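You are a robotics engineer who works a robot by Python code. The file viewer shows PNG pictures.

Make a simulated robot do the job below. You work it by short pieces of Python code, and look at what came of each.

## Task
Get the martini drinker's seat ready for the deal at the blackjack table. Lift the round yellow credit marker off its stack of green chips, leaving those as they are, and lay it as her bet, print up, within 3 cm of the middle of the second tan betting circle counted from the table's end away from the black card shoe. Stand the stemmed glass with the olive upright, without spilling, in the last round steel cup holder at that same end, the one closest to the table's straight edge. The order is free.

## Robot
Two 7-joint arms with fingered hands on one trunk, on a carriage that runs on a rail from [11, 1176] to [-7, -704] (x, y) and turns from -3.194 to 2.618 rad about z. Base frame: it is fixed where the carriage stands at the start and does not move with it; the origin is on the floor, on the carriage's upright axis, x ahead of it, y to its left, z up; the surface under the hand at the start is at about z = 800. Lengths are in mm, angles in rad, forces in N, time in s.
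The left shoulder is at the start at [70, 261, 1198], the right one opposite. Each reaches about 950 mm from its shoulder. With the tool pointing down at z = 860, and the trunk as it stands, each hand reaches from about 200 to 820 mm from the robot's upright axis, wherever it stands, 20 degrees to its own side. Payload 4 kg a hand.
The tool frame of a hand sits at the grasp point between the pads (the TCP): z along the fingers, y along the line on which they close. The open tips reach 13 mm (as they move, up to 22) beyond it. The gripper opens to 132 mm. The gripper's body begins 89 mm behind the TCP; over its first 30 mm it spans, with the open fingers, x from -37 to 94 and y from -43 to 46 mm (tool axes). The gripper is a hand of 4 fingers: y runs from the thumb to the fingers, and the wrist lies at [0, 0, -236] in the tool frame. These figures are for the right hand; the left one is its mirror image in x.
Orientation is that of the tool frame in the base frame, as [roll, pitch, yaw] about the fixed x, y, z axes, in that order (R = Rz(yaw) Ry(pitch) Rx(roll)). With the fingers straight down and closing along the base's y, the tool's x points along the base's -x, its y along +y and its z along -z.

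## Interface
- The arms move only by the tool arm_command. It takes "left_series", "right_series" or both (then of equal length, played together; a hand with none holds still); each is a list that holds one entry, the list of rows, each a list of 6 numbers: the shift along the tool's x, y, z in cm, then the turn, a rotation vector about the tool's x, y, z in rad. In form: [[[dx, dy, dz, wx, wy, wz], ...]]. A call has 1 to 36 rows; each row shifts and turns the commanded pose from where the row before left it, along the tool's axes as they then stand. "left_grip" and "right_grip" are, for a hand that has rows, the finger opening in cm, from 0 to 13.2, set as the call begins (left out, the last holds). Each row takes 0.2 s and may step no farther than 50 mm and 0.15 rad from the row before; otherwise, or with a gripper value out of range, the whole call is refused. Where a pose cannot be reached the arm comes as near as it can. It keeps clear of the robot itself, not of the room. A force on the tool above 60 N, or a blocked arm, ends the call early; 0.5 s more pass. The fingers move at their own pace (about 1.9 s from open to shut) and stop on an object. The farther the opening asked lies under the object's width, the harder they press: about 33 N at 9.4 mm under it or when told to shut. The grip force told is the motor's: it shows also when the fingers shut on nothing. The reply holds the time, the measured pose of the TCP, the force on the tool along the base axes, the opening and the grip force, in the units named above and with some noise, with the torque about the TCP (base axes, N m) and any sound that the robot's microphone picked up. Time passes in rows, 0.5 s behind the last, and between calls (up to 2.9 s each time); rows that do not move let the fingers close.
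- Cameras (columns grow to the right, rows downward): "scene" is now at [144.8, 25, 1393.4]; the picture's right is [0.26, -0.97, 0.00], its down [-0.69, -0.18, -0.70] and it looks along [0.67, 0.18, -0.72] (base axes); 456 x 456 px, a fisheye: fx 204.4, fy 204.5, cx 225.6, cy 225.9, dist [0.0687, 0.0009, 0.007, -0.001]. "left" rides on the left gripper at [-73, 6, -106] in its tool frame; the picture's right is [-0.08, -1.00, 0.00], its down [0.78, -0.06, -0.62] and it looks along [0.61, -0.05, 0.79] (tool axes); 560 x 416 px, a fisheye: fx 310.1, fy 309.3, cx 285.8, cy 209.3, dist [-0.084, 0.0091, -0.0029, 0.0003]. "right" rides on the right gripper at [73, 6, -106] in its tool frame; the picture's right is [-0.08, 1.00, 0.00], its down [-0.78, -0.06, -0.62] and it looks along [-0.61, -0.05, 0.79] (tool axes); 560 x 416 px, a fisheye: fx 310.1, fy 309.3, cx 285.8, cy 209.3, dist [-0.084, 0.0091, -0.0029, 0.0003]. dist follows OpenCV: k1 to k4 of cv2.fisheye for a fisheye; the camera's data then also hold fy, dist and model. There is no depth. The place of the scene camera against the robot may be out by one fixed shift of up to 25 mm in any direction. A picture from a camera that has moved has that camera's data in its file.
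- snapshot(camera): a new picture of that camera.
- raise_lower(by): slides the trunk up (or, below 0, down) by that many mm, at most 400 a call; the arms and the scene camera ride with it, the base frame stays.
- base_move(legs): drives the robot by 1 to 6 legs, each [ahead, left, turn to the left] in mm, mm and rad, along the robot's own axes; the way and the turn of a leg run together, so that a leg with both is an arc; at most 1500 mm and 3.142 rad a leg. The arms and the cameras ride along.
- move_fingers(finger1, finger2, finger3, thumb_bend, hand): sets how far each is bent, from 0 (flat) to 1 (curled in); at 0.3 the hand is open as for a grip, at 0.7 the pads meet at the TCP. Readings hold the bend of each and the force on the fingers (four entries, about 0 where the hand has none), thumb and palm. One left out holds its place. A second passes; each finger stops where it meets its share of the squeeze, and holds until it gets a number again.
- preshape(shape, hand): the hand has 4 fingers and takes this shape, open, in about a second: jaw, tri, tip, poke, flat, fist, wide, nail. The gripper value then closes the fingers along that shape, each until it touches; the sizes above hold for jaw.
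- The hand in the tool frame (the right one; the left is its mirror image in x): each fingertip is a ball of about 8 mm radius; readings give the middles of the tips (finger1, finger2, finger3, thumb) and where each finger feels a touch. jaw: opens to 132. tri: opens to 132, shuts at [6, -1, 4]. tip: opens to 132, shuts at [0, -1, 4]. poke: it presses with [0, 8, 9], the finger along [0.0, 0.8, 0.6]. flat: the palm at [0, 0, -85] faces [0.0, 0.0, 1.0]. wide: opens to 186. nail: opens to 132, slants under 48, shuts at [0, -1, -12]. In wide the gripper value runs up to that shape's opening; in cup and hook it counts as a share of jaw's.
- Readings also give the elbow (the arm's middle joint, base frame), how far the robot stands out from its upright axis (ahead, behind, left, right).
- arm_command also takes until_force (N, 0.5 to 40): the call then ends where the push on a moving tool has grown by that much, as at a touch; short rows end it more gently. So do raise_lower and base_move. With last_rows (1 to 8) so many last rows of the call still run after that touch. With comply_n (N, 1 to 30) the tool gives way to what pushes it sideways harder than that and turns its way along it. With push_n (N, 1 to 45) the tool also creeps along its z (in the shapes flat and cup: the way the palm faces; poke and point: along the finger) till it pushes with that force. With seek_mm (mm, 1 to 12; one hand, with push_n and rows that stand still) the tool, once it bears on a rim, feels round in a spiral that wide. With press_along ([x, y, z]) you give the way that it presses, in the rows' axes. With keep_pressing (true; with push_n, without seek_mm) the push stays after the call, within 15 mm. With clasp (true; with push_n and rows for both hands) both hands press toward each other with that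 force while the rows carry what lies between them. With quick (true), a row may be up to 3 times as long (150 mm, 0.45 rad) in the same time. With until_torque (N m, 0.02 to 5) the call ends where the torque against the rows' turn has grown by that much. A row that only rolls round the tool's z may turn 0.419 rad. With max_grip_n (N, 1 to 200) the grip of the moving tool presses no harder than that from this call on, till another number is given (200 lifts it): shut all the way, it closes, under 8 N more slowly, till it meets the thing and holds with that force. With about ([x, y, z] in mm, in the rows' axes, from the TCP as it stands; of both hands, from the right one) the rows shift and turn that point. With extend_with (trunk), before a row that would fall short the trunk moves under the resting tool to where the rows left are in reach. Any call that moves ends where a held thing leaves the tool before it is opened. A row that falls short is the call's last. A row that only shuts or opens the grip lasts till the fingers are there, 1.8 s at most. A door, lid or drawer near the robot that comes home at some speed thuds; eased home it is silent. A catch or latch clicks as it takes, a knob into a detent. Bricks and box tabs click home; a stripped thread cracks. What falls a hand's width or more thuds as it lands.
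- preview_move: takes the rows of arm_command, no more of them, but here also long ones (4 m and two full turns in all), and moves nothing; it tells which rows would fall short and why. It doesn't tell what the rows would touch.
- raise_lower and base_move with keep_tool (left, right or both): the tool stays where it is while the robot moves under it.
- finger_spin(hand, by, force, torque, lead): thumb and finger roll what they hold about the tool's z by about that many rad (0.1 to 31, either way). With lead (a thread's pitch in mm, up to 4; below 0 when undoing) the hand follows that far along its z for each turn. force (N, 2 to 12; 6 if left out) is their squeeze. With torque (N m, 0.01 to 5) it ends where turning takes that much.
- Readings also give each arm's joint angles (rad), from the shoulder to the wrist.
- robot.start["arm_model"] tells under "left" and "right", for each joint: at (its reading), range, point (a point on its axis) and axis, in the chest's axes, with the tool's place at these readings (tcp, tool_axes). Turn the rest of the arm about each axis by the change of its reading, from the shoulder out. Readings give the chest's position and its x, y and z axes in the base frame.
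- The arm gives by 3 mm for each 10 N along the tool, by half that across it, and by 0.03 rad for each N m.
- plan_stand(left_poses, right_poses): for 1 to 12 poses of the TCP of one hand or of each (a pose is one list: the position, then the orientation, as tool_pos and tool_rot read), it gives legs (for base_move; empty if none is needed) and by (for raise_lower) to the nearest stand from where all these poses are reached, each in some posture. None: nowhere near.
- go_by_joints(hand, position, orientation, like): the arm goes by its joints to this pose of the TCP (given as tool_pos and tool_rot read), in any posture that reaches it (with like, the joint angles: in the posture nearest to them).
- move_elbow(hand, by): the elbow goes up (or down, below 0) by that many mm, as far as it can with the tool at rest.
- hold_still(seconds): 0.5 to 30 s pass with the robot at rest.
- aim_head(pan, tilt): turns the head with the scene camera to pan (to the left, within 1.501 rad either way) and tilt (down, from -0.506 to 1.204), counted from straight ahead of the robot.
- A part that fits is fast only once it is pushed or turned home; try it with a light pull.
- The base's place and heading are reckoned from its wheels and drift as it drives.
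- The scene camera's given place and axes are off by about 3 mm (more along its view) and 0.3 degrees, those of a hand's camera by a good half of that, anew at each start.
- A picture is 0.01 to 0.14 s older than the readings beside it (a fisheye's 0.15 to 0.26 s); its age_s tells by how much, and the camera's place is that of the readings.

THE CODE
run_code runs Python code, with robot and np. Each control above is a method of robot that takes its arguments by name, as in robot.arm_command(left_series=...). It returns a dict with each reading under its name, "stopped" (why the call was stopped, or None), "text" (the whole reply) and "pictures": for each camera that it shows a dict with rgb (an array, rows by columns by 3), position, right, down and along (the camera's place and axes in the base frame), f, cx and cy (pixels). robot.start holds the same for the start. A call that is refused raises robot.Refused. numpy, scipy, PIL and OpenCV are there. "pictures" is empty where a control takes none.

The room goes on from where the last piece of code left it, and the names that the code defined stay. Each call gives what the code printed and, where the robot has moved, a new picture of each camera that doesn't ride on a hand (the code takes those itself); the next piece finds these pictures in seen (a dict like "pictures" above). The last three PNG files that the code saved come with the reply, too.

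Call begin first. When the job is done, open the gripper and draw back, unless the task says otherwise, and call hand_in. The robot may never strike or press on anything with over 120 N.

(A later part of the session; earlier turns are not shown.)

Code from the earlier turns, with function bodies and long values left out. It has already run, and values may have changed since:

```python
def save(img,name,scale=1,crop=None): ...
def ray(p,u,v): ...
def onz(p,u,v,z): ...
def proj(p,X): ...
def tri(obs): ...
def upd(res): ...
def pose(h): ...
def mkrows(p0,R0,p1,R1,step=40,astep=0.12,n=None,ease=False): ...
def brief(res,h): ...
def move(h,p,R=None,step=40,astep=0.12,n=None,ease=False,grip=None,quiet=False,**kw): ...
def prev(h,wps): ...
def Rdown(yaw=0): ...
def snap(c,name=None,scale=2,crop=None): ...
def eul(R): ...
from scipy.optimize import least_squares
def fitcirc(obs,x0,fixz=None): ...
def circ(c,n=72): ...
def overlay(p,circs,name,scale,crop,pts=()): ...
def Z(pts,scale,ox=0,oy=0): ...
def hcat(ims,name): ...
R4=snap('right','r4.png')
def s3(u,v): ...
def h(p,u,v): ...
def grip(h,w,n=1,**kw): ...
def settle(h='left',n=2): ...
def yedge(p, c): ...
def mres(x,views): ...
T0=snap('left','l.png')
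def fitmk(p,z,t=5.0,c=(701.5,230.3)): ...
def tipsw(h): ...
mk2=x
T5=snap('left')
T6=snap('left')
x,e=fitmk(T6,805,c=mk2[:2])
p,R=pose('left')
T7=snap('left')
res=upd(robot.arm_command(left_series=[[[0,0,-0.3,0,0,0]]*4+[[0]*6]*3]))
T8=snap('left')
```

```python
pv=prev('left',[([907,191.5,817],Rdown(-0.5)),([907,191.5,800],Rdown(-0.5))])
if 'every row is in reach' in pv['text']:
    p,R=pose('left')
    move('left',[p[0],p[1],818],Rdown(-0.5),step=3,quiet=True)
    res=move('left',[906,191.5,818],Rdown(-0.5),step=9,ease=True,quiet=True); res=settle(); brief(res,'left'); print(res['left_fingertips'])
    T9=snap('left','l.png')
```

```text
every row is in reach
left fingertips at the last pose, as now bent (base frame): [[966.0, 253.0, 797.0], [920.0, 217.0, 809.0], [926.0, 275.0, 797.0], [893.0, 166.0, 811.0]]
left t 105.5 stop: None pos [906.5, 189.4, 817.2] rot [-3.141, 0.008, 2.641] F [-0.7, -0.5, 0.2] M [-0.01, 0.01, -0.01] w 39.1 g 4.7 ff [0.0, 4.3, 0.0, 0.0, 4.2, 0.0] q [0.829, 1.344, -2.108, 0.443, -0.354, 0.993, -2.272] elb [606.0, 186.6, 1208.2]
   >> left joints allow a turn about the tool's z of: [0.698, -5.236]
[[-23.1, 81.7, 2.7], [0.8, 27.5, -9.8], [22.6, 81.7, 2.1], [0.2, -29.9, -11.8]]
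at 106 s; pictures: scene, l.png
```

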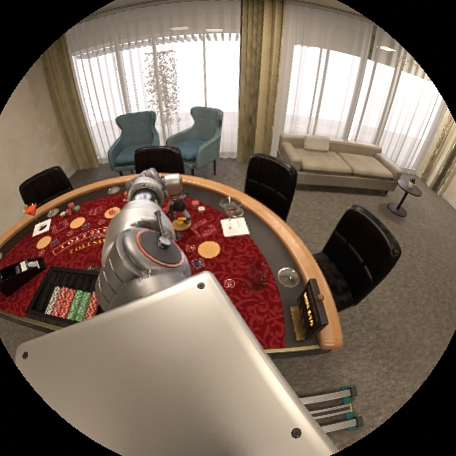

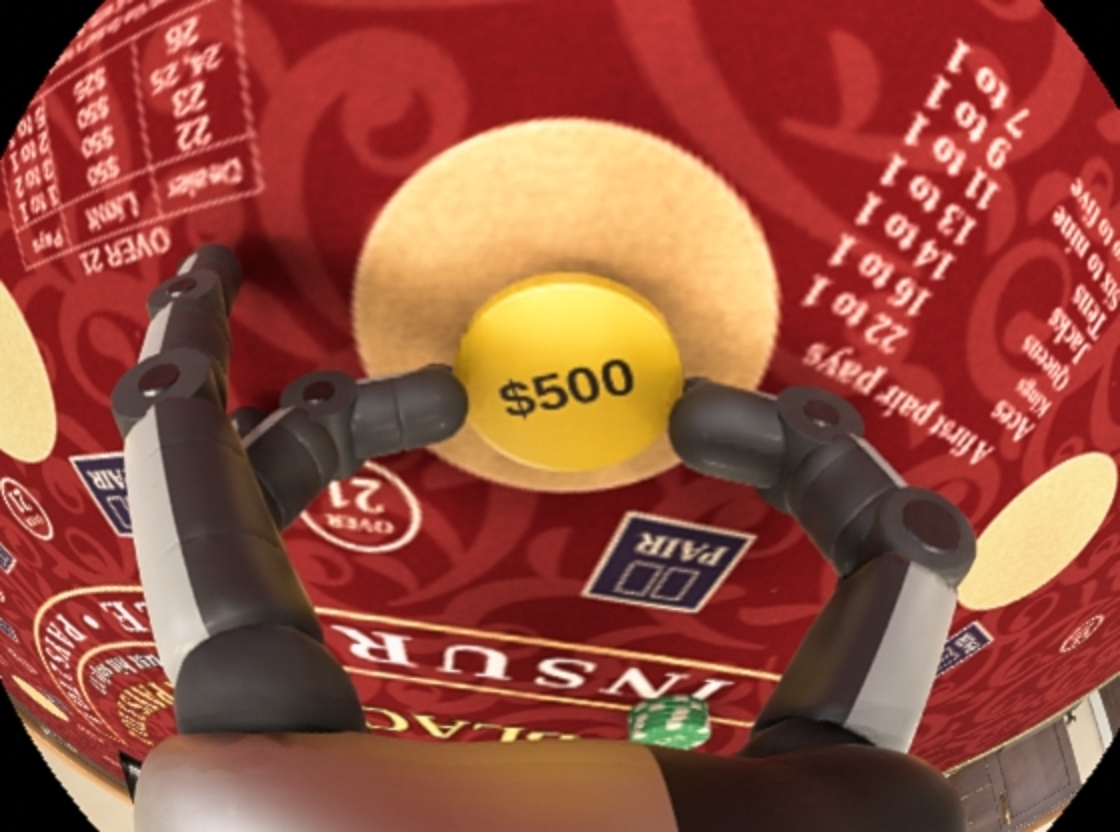

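```python
move('left',[906.5,190.5,813],Rdown(-0.5),step=3,quiet=True)
res=upd(robot.move_fingers(finger1=0.0,finger3=0.0,hand='left')); brief(res,'left'); print(res['left_fingertips'])
res=upd(robot.arm_command(left_series=[[[0,0,0.1,0,0,0]]*15],until_force=1.5)); brief(res,'left'); print(res['left_fingertips'])
T10=snap('left','l.png')
```

```text
left t 107.1 stop: None pos [906.2, 191.4, 812.6] rot [3.139, -0.004, 2.64] F [0.4, -0.6, -0.2] M [0.01, 0.0, -0.01] w 107.2 g 4.7 ff [0.0, 4.7, 0.0, 0.1, 4.8, 0.1] q [0.798, 1.319, -2.112, 0.398, -0.325, 1.016, -2.283] elb [605.2, 181.6, 1199.8]
[[-22.8, 91.3, -3.2], [0.8, 27.5, -9.8], [23.6, 90.4, -2.6], [0.2, -29.9, -11.8]]
left t 110.2 stop: stopped in row 13 (left hand): the force on the tool changed by as much as was asked; the commanded pose now lies on the row's line, as far along as the tool got pos [908.1, 192.7, 802.3] rot [3.138, -0.004, 2.642] F [-0.3, -0.1, 0.6] M [-0.03, -0.01, 0.0] w 113.3 g 5.5 ff [0.1, 4.7, 0.0, 0.0, 4.7, 0.0] q [0.707, 1.257, -2.107, 0.29, -0.227, 1.051, -2.316] elb [602.0, 174.9, 1174.9]
   >> left joints allow a turn about the tool's z of: [0.698, -5.236]
   >> stopped in row 13 (left hand): the force on the tool changed by as much as was asked; the commanded pose now lies on the row's line, as far along as the tool got
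[[-23.1, 97.0, -7.9], [0.8, 27.5, -9.8], [23.1, 96.5, -7.8], [0.0, -28.6, -13.2]]
at 110 s; pictures: scene, l.png
```

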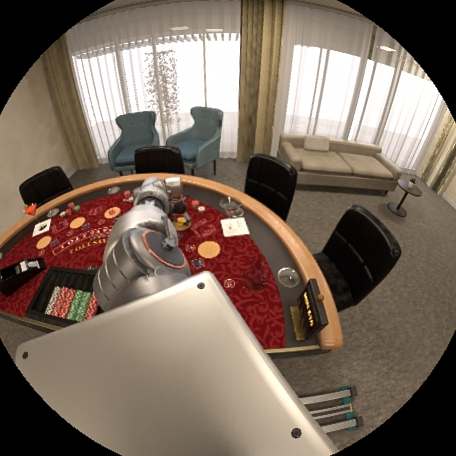

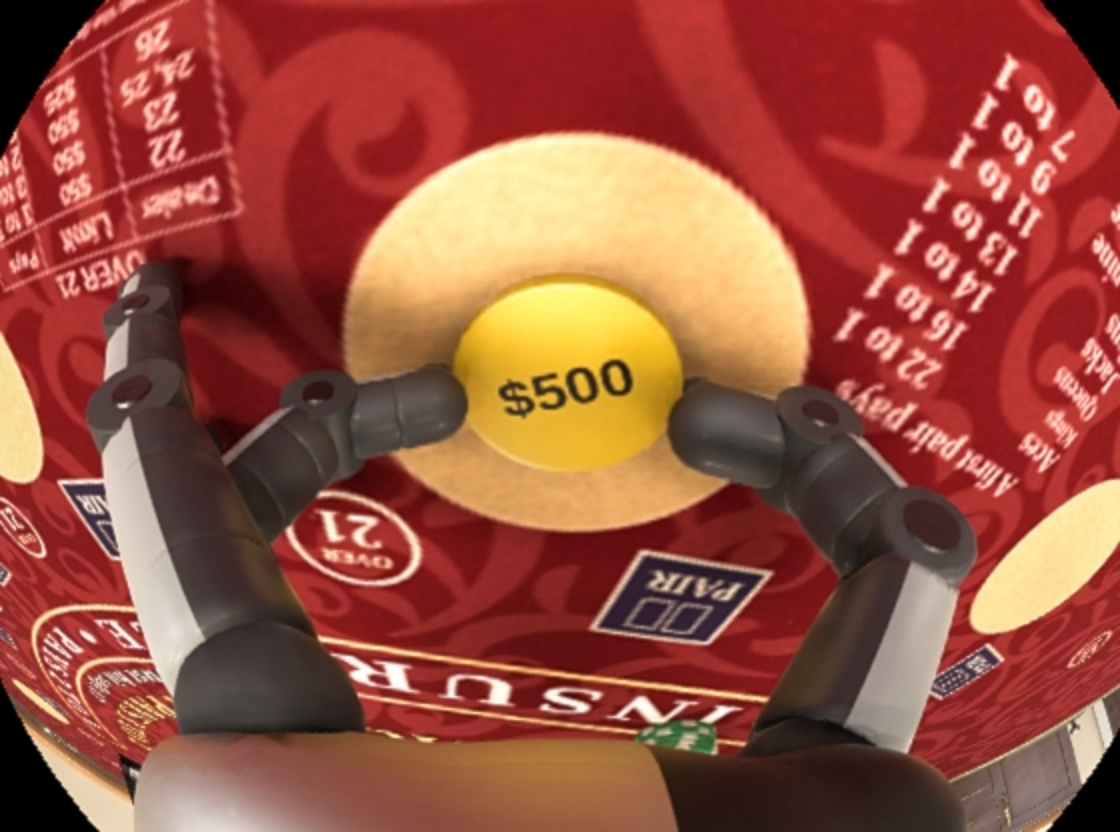

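```python
res=upd(robot.arm_command(left_series=[[[0]*6]*5],left_grip=5.4)); brief(res,'left'); print(res['left_fingertips'])
snap('left','a.png')
res=upd(robot.arm_command(left_series=[[[0,0,-0.3,0,0,0]]*5+[[0]*6]])); brief(res,'left')
move('left',[880,190,900],Rdown(-0.5),step=15,quiet=True); res=settle(); brief(res,'left')
T11=snap('left','l.png')
```

```text
left t 112.0 stop: None pos [907.9, 192.6, 802.8] rot [3.139, -0.004, 2.642] F [-0.1, 0.0, 1.0] M [-0.06, 0.05, 0.0] w 53.6 g 0.2 ff [0.0, 0.0, 0.1, 0.0, 1.1, 0.1] q [0.705, 1.257, -2.107, 0.288, -0.225, 1.052, -2.318] elb [602.9, 171.5, 1175.3]
   >> left joints allow a turn about the tool's z of: [0.698, -5.236]
[[-23.1, 100.4, -10.0], [0.8, 34.0, -6.3], [23.4, 102.9, -12.2], [0.4, -36.1, -8.6]]
left t 113.3 stop: None pos [906.8, 192.3, 818.0] rot [3.138, -0.004, 2.64] F [0.4, -0.1, 0.3] M [0.0, -0.03, 0.0] w 53.6 g 0.0 ff [0.1, 0.0, 0.1, 0.1, 0.0, 0.1] q [0.812, 1.33, -2.101, 0.412, -0.351, 1.014, -2.274] elb [606.5, 185.4, 1203.0]
   >> left joints allow a turn about the tool's z of: [0.698, -5.236]
left t 115.4 stop: None pos [879.7, 190.9, 899.4] rot [-3.14, 0.002, 2.642] F [-0.2, 0.3, -0.1] M [0.04, -0.03, 0.0] w 53.6 g 0.0 ff [0.0, 0.0, 0.0, 0.0, 0.1, 0.0] q [1.178, 1.634, -1.93, 0.827, -0.988, 1.061, -1.988] elb [586.3, 253.4, 1284.1]
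   >> left joints allow a turn about the tool's z of: [0.873, -4.887]
at 115 s; pictures: scene, a.png, l.png
```

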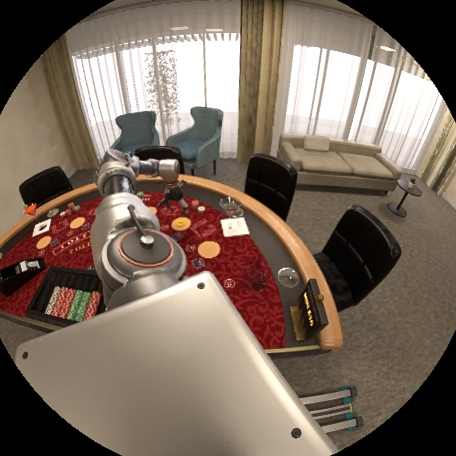

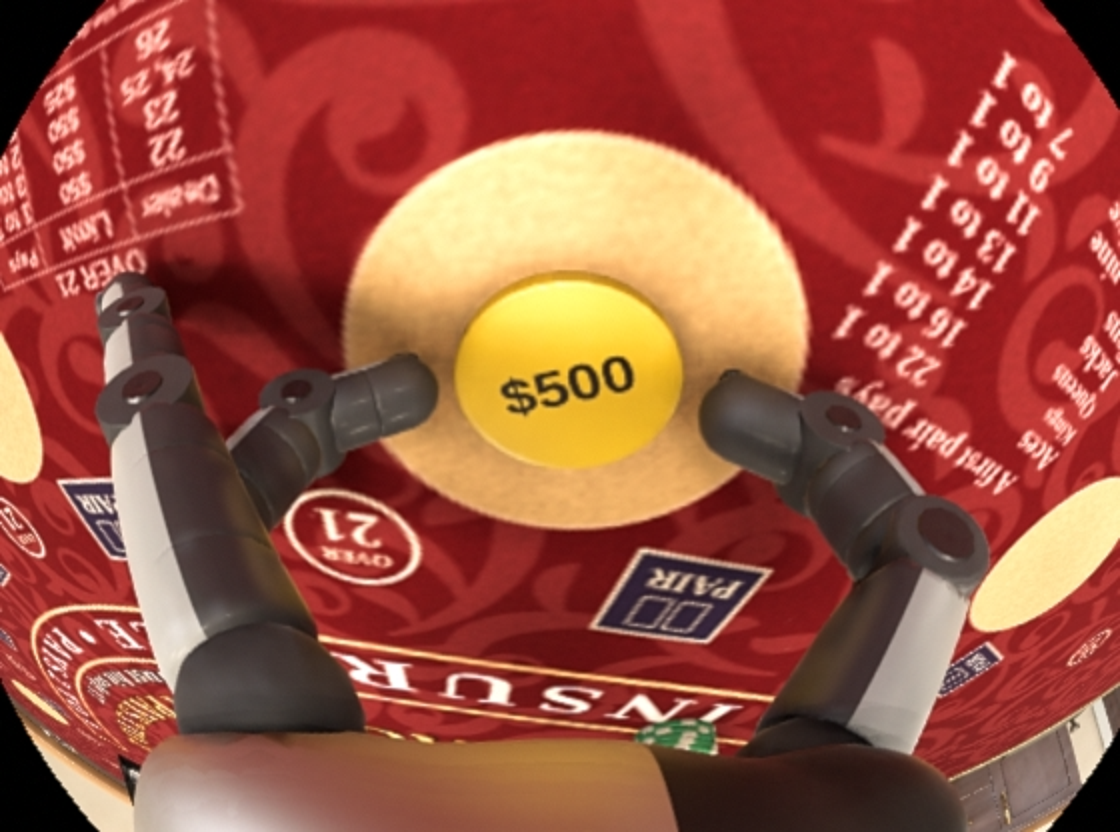

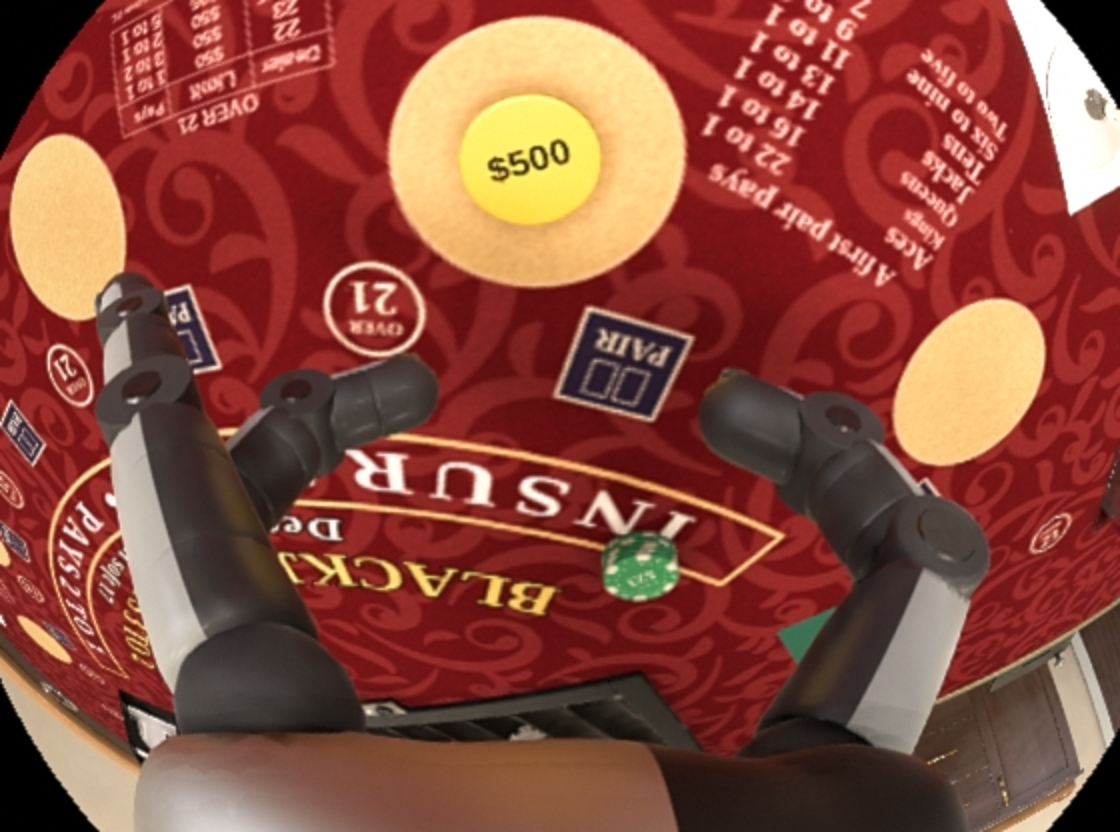

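```python
x,e=fitmk(T11,805,c=(907,192)); print('marker',x)
cp=Z([(388,160),(535,15),(687,145),(535,288),(430,60),(645,55),(645,242),(432,248)],2)
print('circle',fitcirc([(T11,cp)],[907,191,800,51],fixz=800))
camL=dict(T0); camL.update(position=np.array([-73,6,-106.]))
p,R=pose('left')
camL.update(position=R.T@(T11['position']-p),right=R.T@T11['right'],down=R.T@T11['down'],along=R.T@T11['along'])
print(camL['position'])
def onx(u,v,x):
    o,d=ray(camL,u/2-.5,v/2-.5); return o+d*(x-o[0])/d[0]
for nm,pts in {'132':[(208,281),(170,376),(903,412),(910,513)],'99':[(232,280),(153,382),(868,410),(937,527)],'40':[(348,264),(227,357),(752,400),(884,505)]}.items():
    print(nm,'finger DIP',onx(*pts[0],-32),'PIP',onx(*pts[1],-33),'thumb DIP',onx(*pts[2],-10),'PIP',onx(*pts[3],-12))
upd(robot.preshape(shape='jaw',hand='left'))
for yaw in (-0.5,-1.0,0.0):
    prev('left',[([850,150,1030],Rdown(yaw)),([868,-67,1030],Rdown(yaw)),([868,-67,950],Rdown(yaw)),([868,-67,1030],Rdown(yaw)),([680,-260,1030],Rdown(yaw)),([574,-309,1030],Rdown(yaw)),([574,-309,900],Rdown(yaw))])
```

```text
marker [907.7 190.7  48.8]
circle (array([906.7, 191.1, 800. ,  51.2]), np.float64(0.39723284470177334))
[ -71.9    4.2 -106.4]
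132 finger DIP [-32.   63.9 -22.7] PIP [-33.   52.7 -52.5] thumb DIP [-10.  -68.2 -17.7] PIP [-12.  -54.3 -48.4]
99 finger DIP [-32.   58.5 -22.7] PIP [-33.   55.  -53.9] thumb DIP [-10. -59. -18.] PIP [-12.  -58.8 -51.7]
40 finger DIP [-32.   38.1 -17.3] PIP [-33.   45.5 -47.8] thumb DIP [-10.  -33.4 -17.8] PIP [-12.  -49.6 -46.6]
every row is in reach
left fingertips at the last pose, as now bent (base frame): [[630.0, -257.0, 893.0], [610.0, -246.0, 896.0], [591.0, -234.0, 896.0], [541.0, -374.0, 897.0]]
every row is in reach
left fingertips at the last pose, as now bent (base frame): [[649.0, -290.0, 893.0], [637.0, -270.0, 896.0], [626.0, -251.0, 896.0], [515.0, -350.0, 897.0]]
every row is in reach
left fingertips at the last pose, as now bent (base frame): [[598.0, -238.0, 893.0], [575.0, -237.0, 896.0], [552.0, -236.0, 896.0], [575.0, -383.0, 897.0]]
at 116 s; pictures: scene
```

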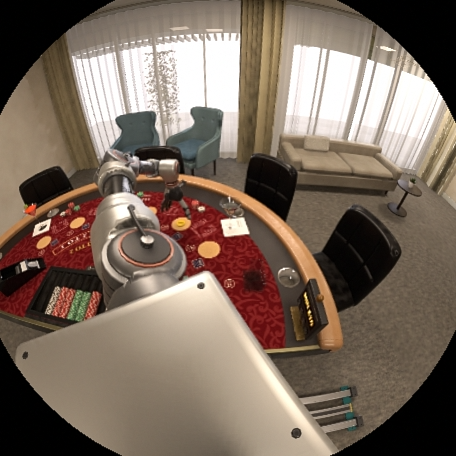

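```python
move('left',[830,170,1040],Rdown(-0.2),quiet=True)
move('left',[700,-200,1040],Rdown(0),quiet=True)
move('left',[590,-305,1040],Rdown(0),quiet=True); res=settle(); brief(res,'left')
H1=snap('left','a.png')
upd(robot.aim_head(pan=0.6,tilt=0.8));
```

```text
left t 124.1 stop: None pos [589.6, -303.7, 1038.9] rot [3.141, -0.002, -3.142] F [-0.3, 0.0, 0.1] M [-0.01, -0.02, 0.04] w 131.2 g 0.0 ff [0.1, 0.0, 0.0, 0.0, 0.0, 0.0] q [1.37, 1.002, -1.299, 1.566, -1.677, 1.674, 0.024] elb [629.3, 21.3, 1244.3]
   >> left joints allow a turn about the tool's z of: [2.967, -2.967]
at 125 s; pictures: scene, a.png
```

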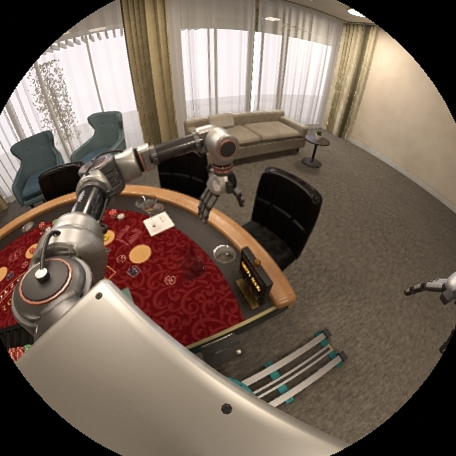

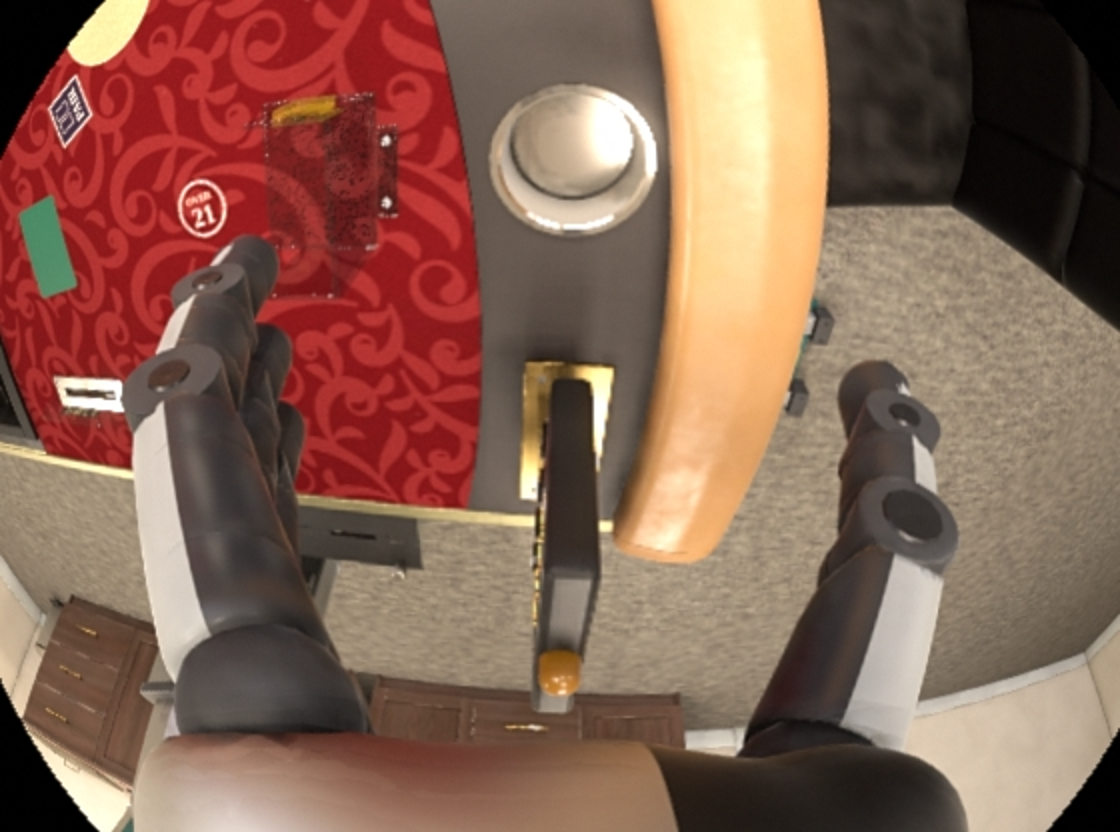

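```python
print('sign far top',tri([h(H1,598,572),h(R4,520,377)]), tri([h(H1,560,672),h(R4,324,260)]))
move('left',[575,-308,970],Rdown(0),step=20,quiet=True); res=settle(); brief(res,'left')
H2=snap('left','a.png')
move('left',[575,-308,905],Rdown(0),step=15,quiet=True); res=settle(); brief(res,'left')
H3=snap('left','b.png')
```

```text
sign far top (array([ 448.6, -326.7,  981.8]), [0.7, 0.7]) (array([ 371.9, -315.2,  992.4]), [1.0, 1.0])
left t 127.2 stop: None pos [573.9, -307.4, 971.0] rot [3.141, -0.002, -3.142] F [-0.2, 0.1, 0.2] M [0.01, 0.01, 0.01] w 131.2 g 0.0 ff [0.1, 0.1, 0.1, 0.1, 0.0, 0.0] q [1.262, 0.979, -1.332, 1.574, -1.74, 1.553, 0.058] elb [626.6, 21.0, 1216.4]
   >> left joints allow a turn about the tool's z of: [2.967, -2.967]
left t 129.2 stop: None pos [575.3, -307.4, 904.0] rot [-3.139, 0.004, 3.14] F [0.3, 0.3, 0.4] M [0.0, 0.02, 0.01] w 131.2 g 0.2 ff [0.1, 0.0, 0.1, 0.1, 0.0, 0.1] q [1.162, 0.955, -1.361, 1.522, -1.805, 1.431, 0.04] elb [622.9, 20.0, 1193.6]
   >> left joints allow a turn about the tool's z of: [2.967, -2.967]
at 129 s; pictures: scene, a.png, b.png
```

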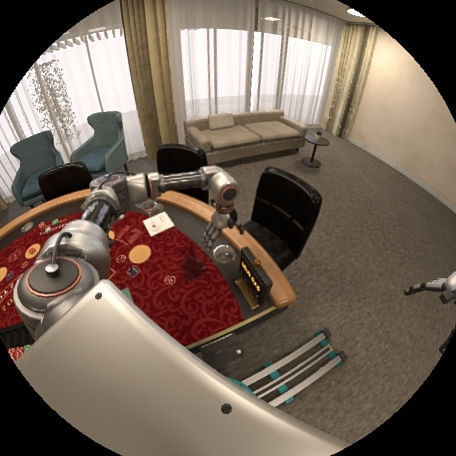

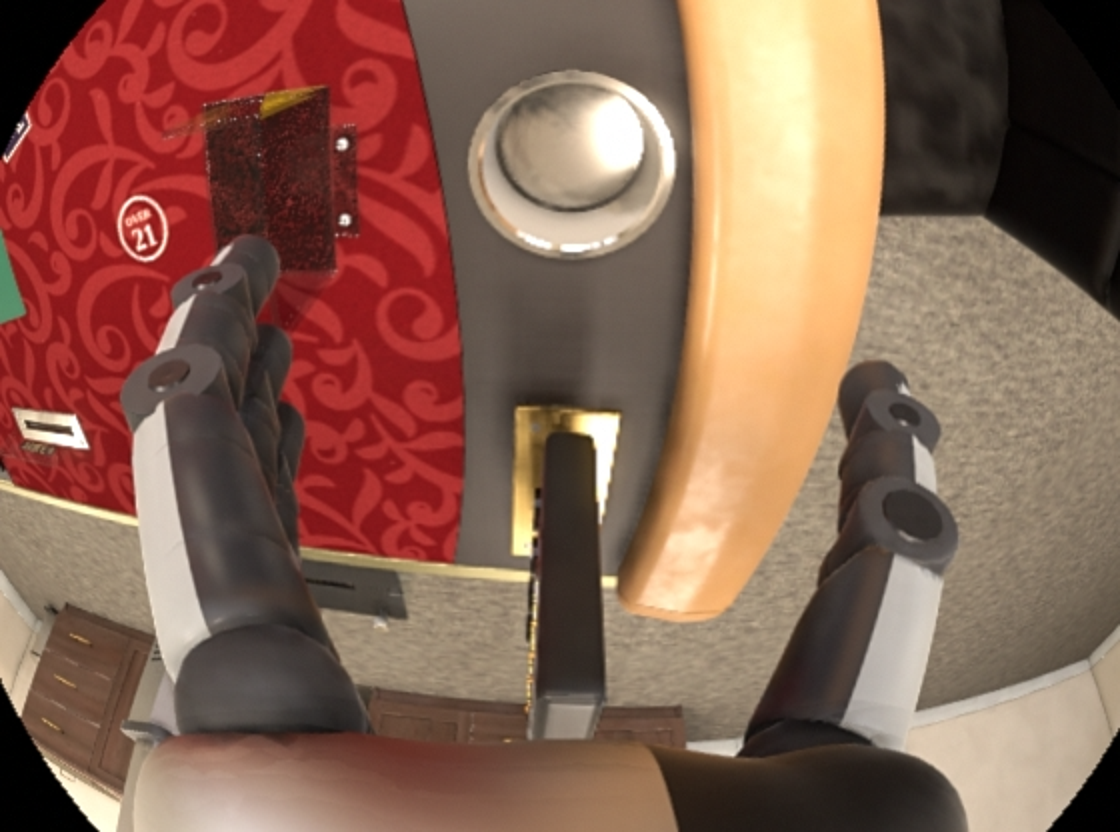

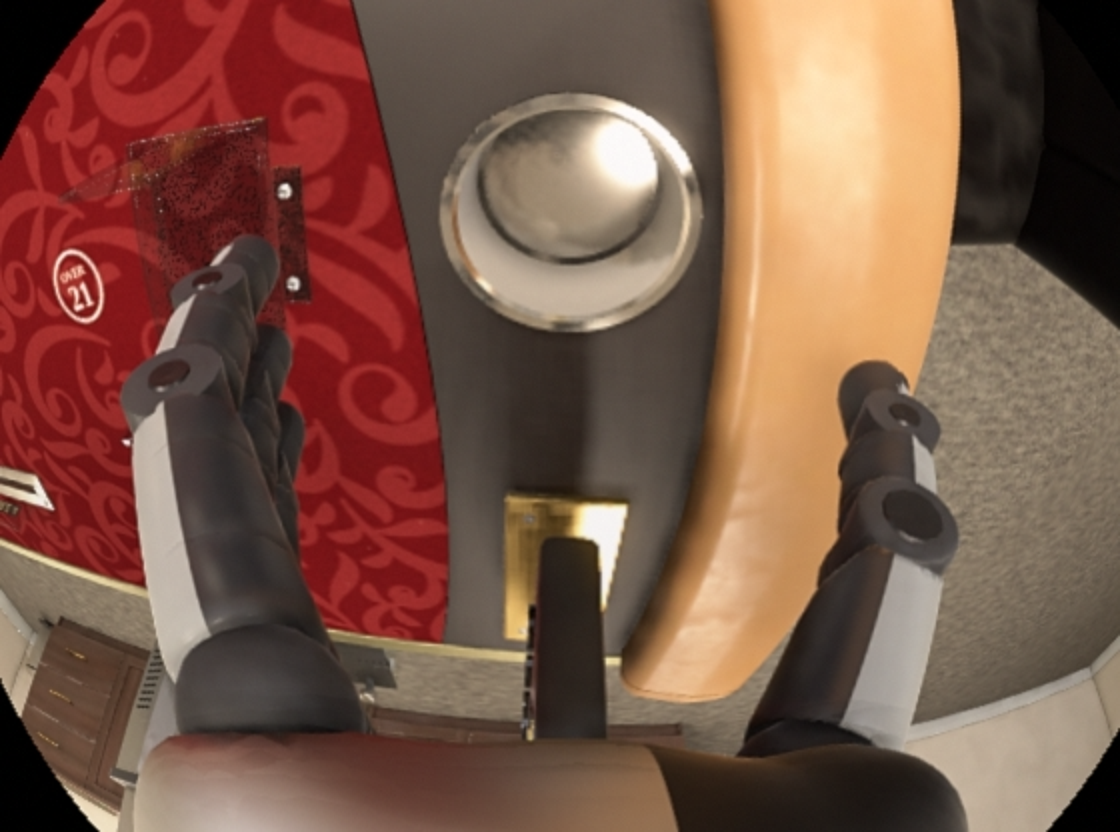

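```python
o1=Z([(489,163),(573,83),(658,157),(573,238),(513,107),(633,104),(634,214),(514,217)],2)
o2=Z([(468,165),(572,69),(677,160),(572,259),(498,98),(646,95),(646,231),(498,232)],2)
o3=Z([(440,216),(571,92),(704,212),(572,333),(478,128),(665,126),(665,298),(478,299)],2)
for o,p in ((o1,H1),(o2,H2),(o3,H3)): print(fitcirc([(p,o)],[574,-309,802,47],fixz=802))
hc,e=fitcirc([(H1,o1),(H2,o2),(H3,o3)],[574,-309,802,47],fixz=802)
bb2=Z([(497,147),(571,211),(647,146),(520,193),(624,192)],2); bb3=Z([(476,183),(568,263),(662,182),(503,240),(634,239)],2)
def fb(x): return [np.hypot(*(onz(p,u,v,x[0])[:2]-hc[:2]))-x[1] for p,pts in ((H2,bb2),(H3,bb3)) for u,v in pts]
s=least_squares(fb,[750,40]);print('bottom',s.x,np.std(s.fun))
overlay(H3,[hc,[hc[0],hc[1],802,42],[hc[0],hc[1],s.x[0],s.x[1]]],'a.png',6,(205,35,365,180))
move('left',[580,-305,1030],Rdown(0),step=30,quiet=True)
move('left',[868,-67,1030],Rdown(0),step=35,quiet=True); res=settle(); brief(res,'left')
G1=snap('left','b.png')
upd(robot.aim_head(pan=0.9,tilt=0.75));
```

```text
(array([ 576.3, -305.5,  802. ,   48.2]), np.float64(0.33631369318163545))
(array([ 575.7, -306.9,  802. ,   47.4]), np.float64(0.2566519053118486))
(array([ 576.1, -307.6,  802. ,   47.5]), np.float64(0.16433555014766593))
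bottom [750.3  40.1] 0.36463411822926556
left t 133.8 stop: None pos [867.1, -67.6, 1031.2] rot [3.139, 0.0, -3.141] F [0.1, -0.7, 0.2] M [0.03, 0.0, -0.02] w 131.2 g 0.0 ff [0.0, 0.1, 0.0, 0.1, 0.0, 0.0] q [1.283, 1.37, -1.223, 0.979, -1.658, 1.595, -0.923] elb [623.6, 159.7, 1263.4]
   >> left joints allow a turn about the tool's z of: [2.094, -3.84]
at 135 s; pictures: scene, a.png, b.png
```

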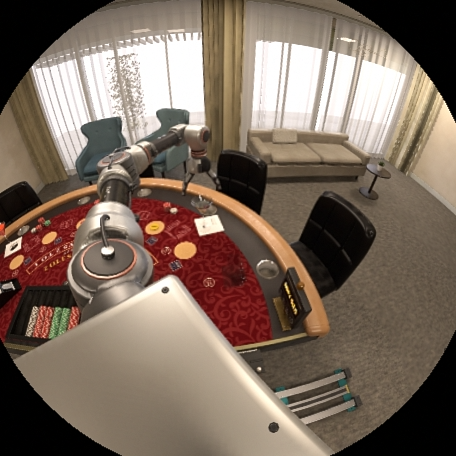

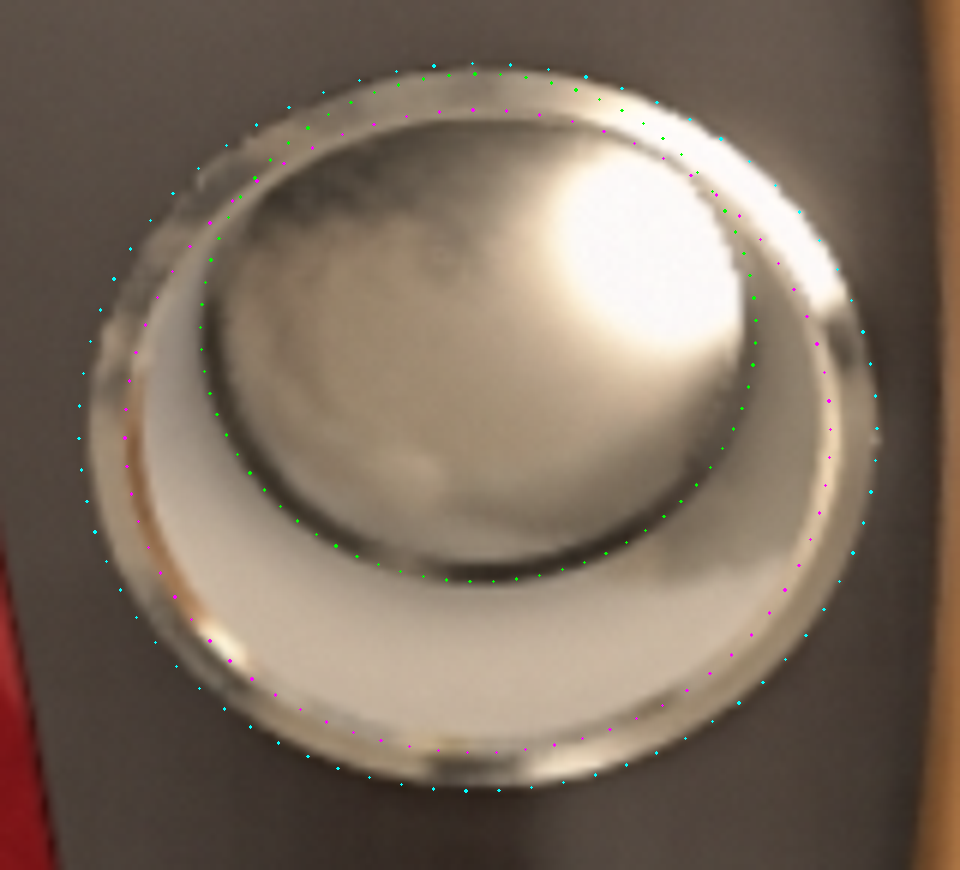

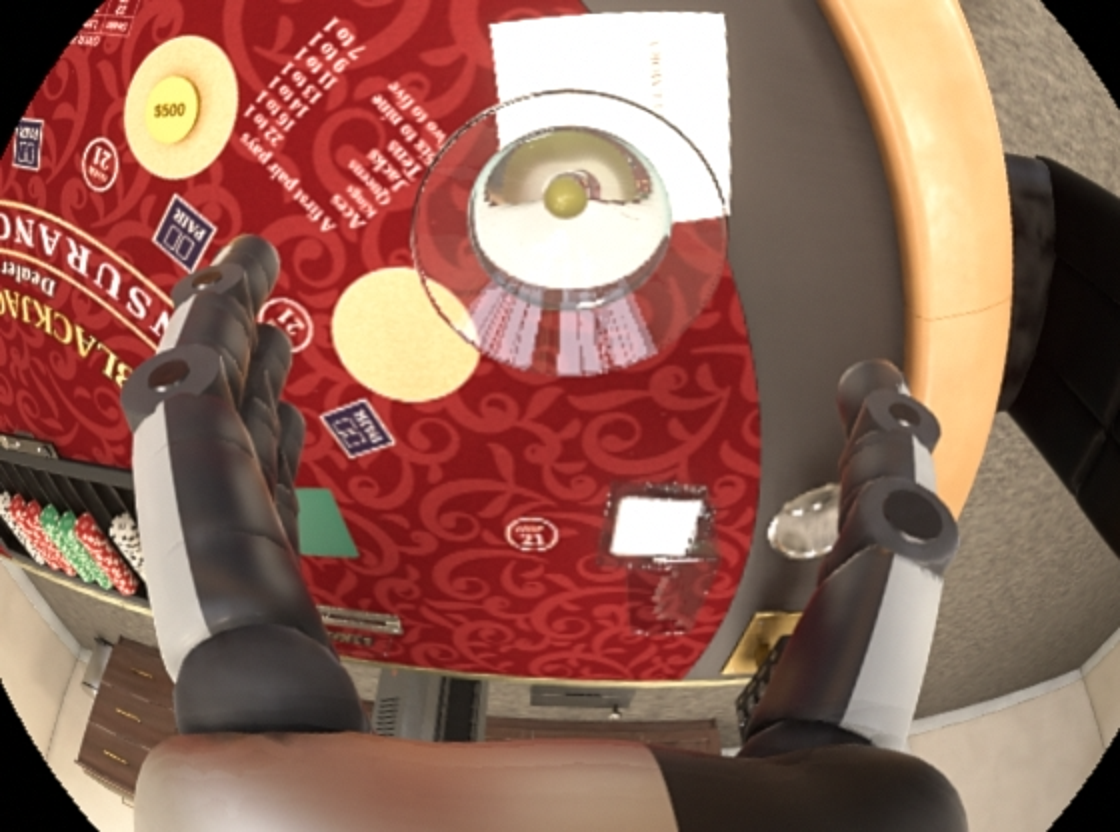

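```python
R=Rdown(1.4); move('left',np.array([868,-67,1005])-R[:,0]*110,R,step=30,quiet=True); res=settle(); brief(res,'left')
G2=snap('left','a.png')
R=Rdown(0); move('left',[868,-67,1005],R,step=30,quiet=True); res=settle(); brief(res,'left')
G3=snap('left','b.png')
u,v=proj(G2,[868,-67,802])[0];u=int(u);v=int(v);print(u,v)
overlay(G2,[],'c.png',8,(u-55,v-45,u+55,v+55));
```

```text
left t 138.5 stop: None pos [888.1, 40.6, 1006.2] rot [3.139, -0.003, -1.744] F [0.2, -0.6, -0.3] M [-0.02, -0.01, 0.02] w 131.2 g 0.0 ff [0.0, 0.0, 0.0, 0.0, 0.0, 0.0] q [1.161, 1.529, -1.278, 0.93, -1.511, 1.468, 0.274] elb [608.1, 214.0, 1275.6]
   >> left joints allow a turn about the tool's z of: [3.142, -2.618]
left t 141.9 stop: None pos [867.8, -67.6, 1005.0] rot [-3.141, 0.003, -3.138] F [0.6, -0.1, 0.4] M [0.0, 0.05, 0.02] w 131.2 g 0.2 ff [0.0, 0.1, 0.0, 0.0, 0.0, 0.0] q [1.244, 1.365, -1.272, 0.969, -1.614, 1.515, -0.922] elb [624.3, 158.9, 1262.0]
   >> left joints allow a turn about the tool's z of: [2.094, -3.84]
279 168
at 142 s; pictures: scene, a.png, b.png, c.png
```

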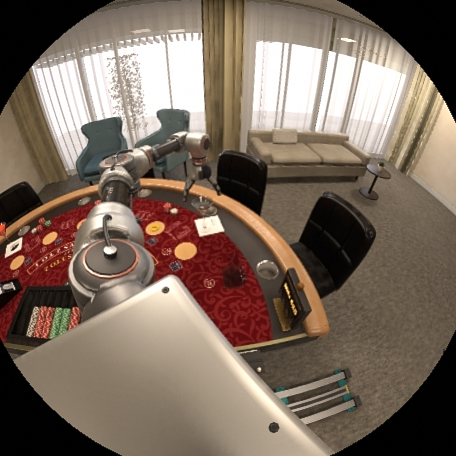

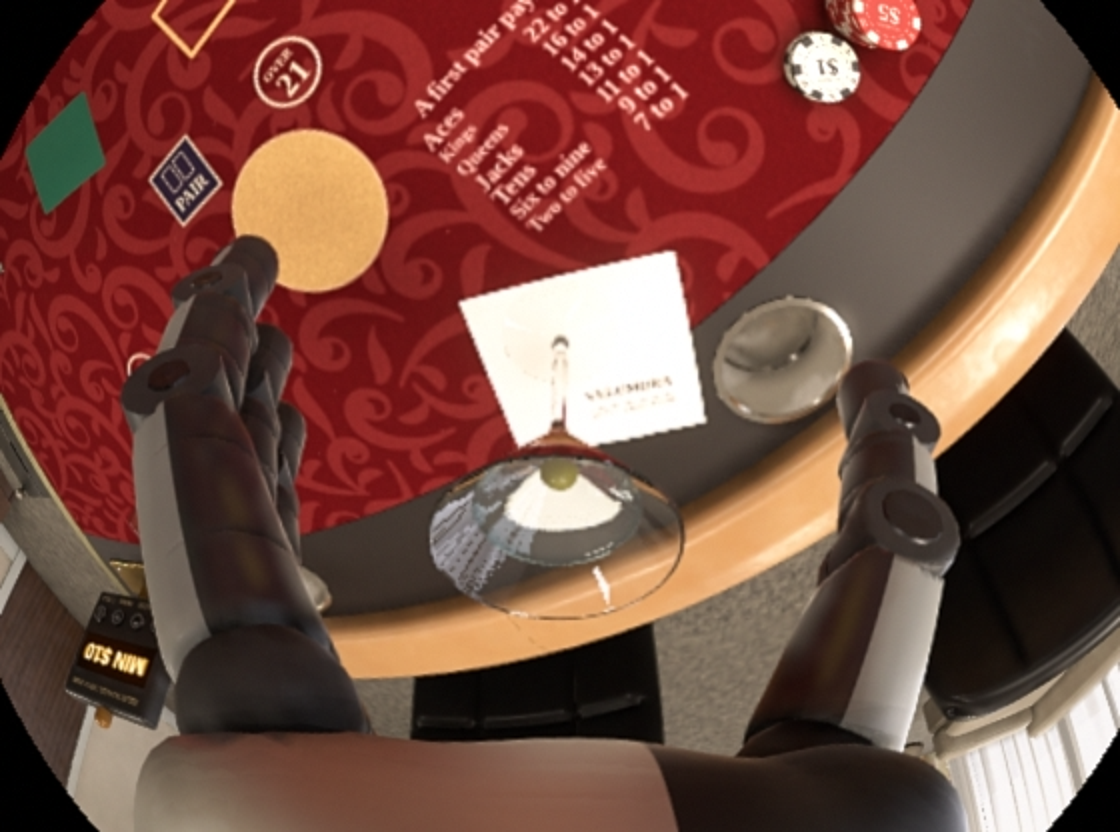

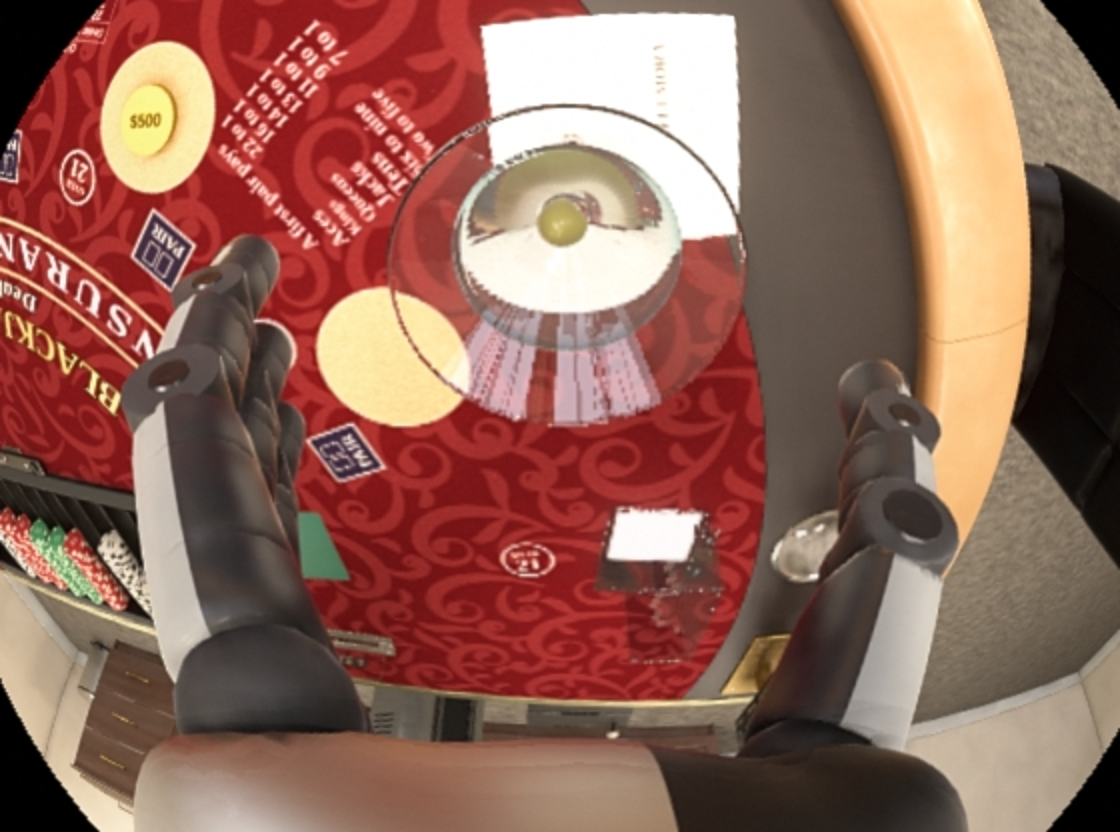

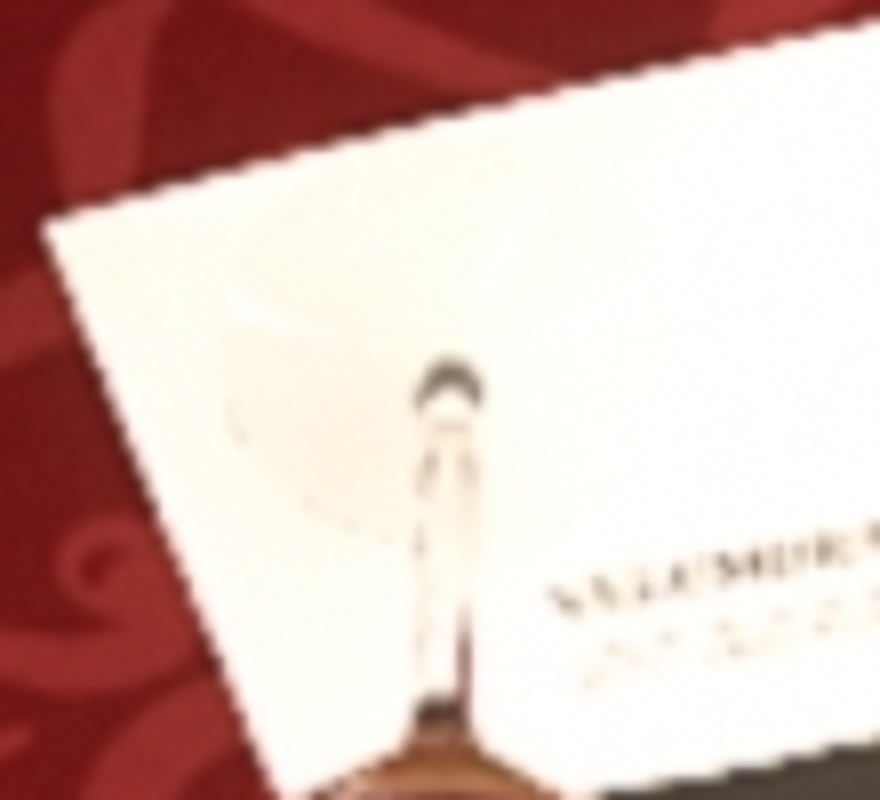

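```python
g1=Z([(412,240),(440,155),(500,103),(570,90),(650,108),(710,168),(728,235),(445,325),(510,367),(580,376)],2)
g2=Z([(430,543),(460,485),(555,456),(650,482),(684,535),(655,592),(560,618),(470,598)],2)
g3=Z([(388,270),(415,182),(490,119),(565,104),(660,127),(728,195),(746,265),(420,358),(490,411),(575,426)],2)
g,e=fitcirc([(G1,g1),(G2,g2),(G3,g3)],[868,-67,964,49]);print('rim',g,e)
for p,o in ((G1,g1),(G2,g2),(G3,g3)): print(fitcirc([(p,o)],g,fixz=g[2]))
ft=Z([(222,330),(230,410),(245,440),(310,505),(355,527),(390,538),(260,230)],8,279-55,168-45)
print('foot radii',[round(float(np.hypot(*(onz(G2,u,v,803)[:2]-g[:2]))),1) for u,v in ft])
print('discard top',tri([h(G1,632,633),h(G3,631,662),h(H1,270,297)]),tri([h(G1,693,632),h(G3,693,661),h(H1,335,297)]))
print('discard base',onz(H1,375/2,93/2,800),onz(H1,378/2,248/2,800),onz(H1,265/2,100/2,800))
hcat([overlay(G2,[g,[g[0],g[1],803,35]],None,4,(200,130,360,330)),overlay(G3,[g],None,4,(180,30,390,230))],'a.png')
```

```text
rim [870.  -65.6 961.4  48.8] 0.6564275466958219
(array([869.9, -65.1, 961.4,  49.1]), np.float64(0.38076476004859233))
(array([870.2, -65.5, 961.4,  48.6]), np.float64(0.7482401133497487))
(array([869.7, -66.2, 961.4,  48.9]), np.float64(0.17128251674938405))
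foot radii [34.3, 34.3, 34.0, 33.2, 32.6, 32.3, 35.4]
discard top (array([ 516.9, -142.7,  870.7]), [1.5, 1.4, 0.9]) (array([ 523.4, -189.7,  875.8]), [2.3, 2.2, 3.9])
discard base [ 617.2 -189.4  800. ] [ 515.5 -188.9  800. ] [ 620.5 -115.4  800. ]
at 142 s; pictures: a.png
```

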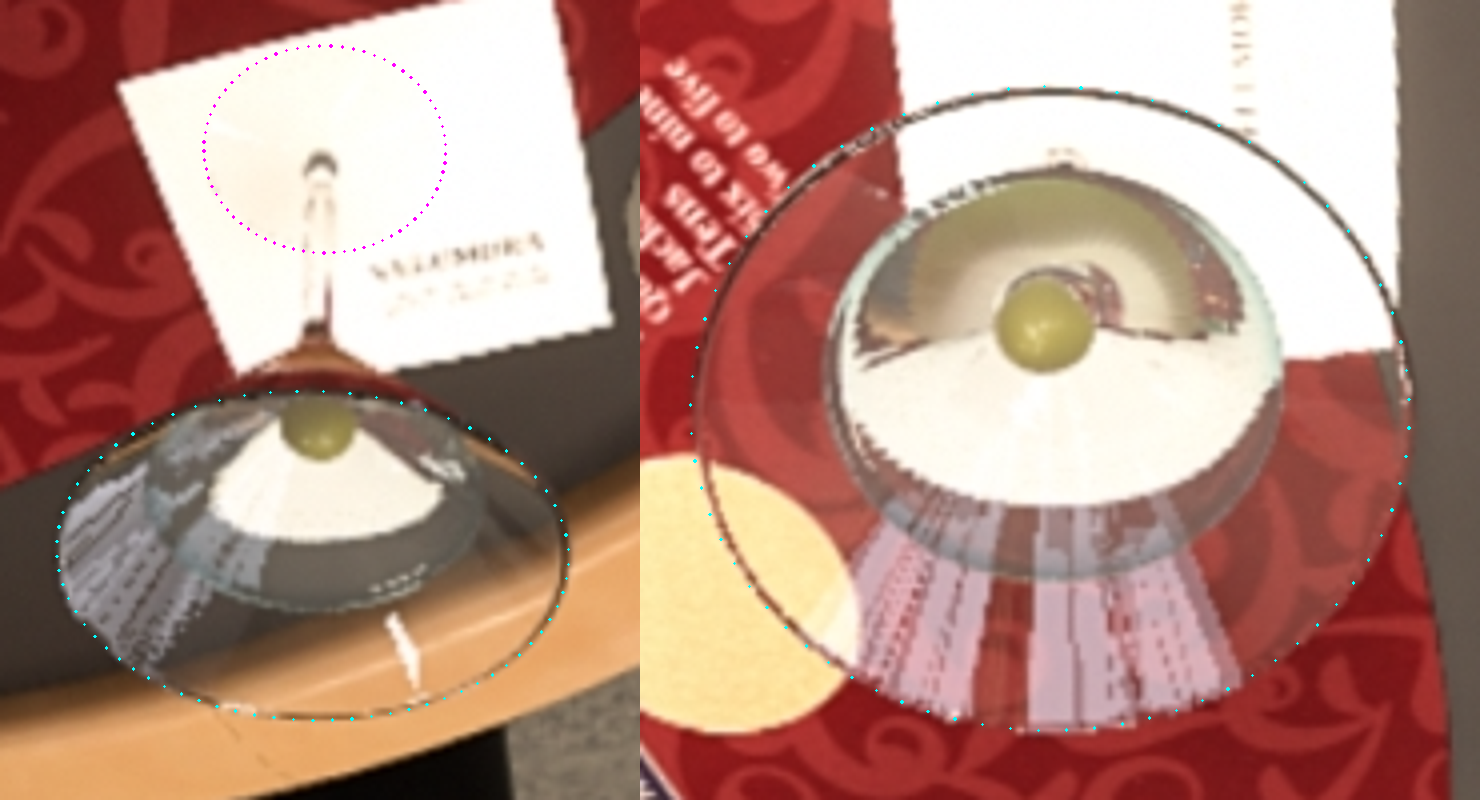

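```python
move('left',[869,-66,980],Rdown(0),step=10,quiet=True)
res=move('left',[869,-66,949],Rdown(0),step=4,until_force=2.0); res=settle(); brief(res,'left')
res=grip('left',11.6,3); print(res['left_fingertips'],res['left_finger forces'])
G4=snap('left')
overlay(G4,[g],'a.png',3.5,(90,50,480,320),pts=tipsw('left'));
```

```text
left t 145.1 stop: None pos [868.9, -68.1, 947.5] rot [-3.14, 0.002, 3.137] F [0.5, -0.5, -1.2] M [0.01, 0.01, 0.02] w 131.2 g 0.1 ff [0.1, 0.1, 0.1, 0.0, 0.1, 0.0] q [1.134, 1.33, -1.295, 0.92, -1.562, 1.389, -0.949] elb [623.5, 150.0, 1244.3]
   >> left joints allow a turn about the tool's z of: [1.92, -3.84]
left t 145.6 stop: None pos [868.7, -68.3, 947.6] rot [-3.14, 0.002, 3.136] F [-0.6, 0.3, 0.1] M [0.01, 0.02, 0.03] w 131.2 g 0.0 ff [0.1, 0.0, 0.0, 0.0, 0.1, 0.0] q [1.134, 1.33, -1.295, 0.92, -1.562, 1.389, -0.949] elb [623.5, 150.0, 1244.3]
   >> left joints allow a turn about the tool's z of: [1.92, -3.84]
[[-22.5, 65.7, 5.1], [-0.6, 65.8, 4.7], [22.4, 66.1, 5.8], [0.0, -67.2, 4.3]] [0.0, 0.0, 0.0, 0.1, 0.1, 0.1]
at 147 s; pictures: scene, a.png
```

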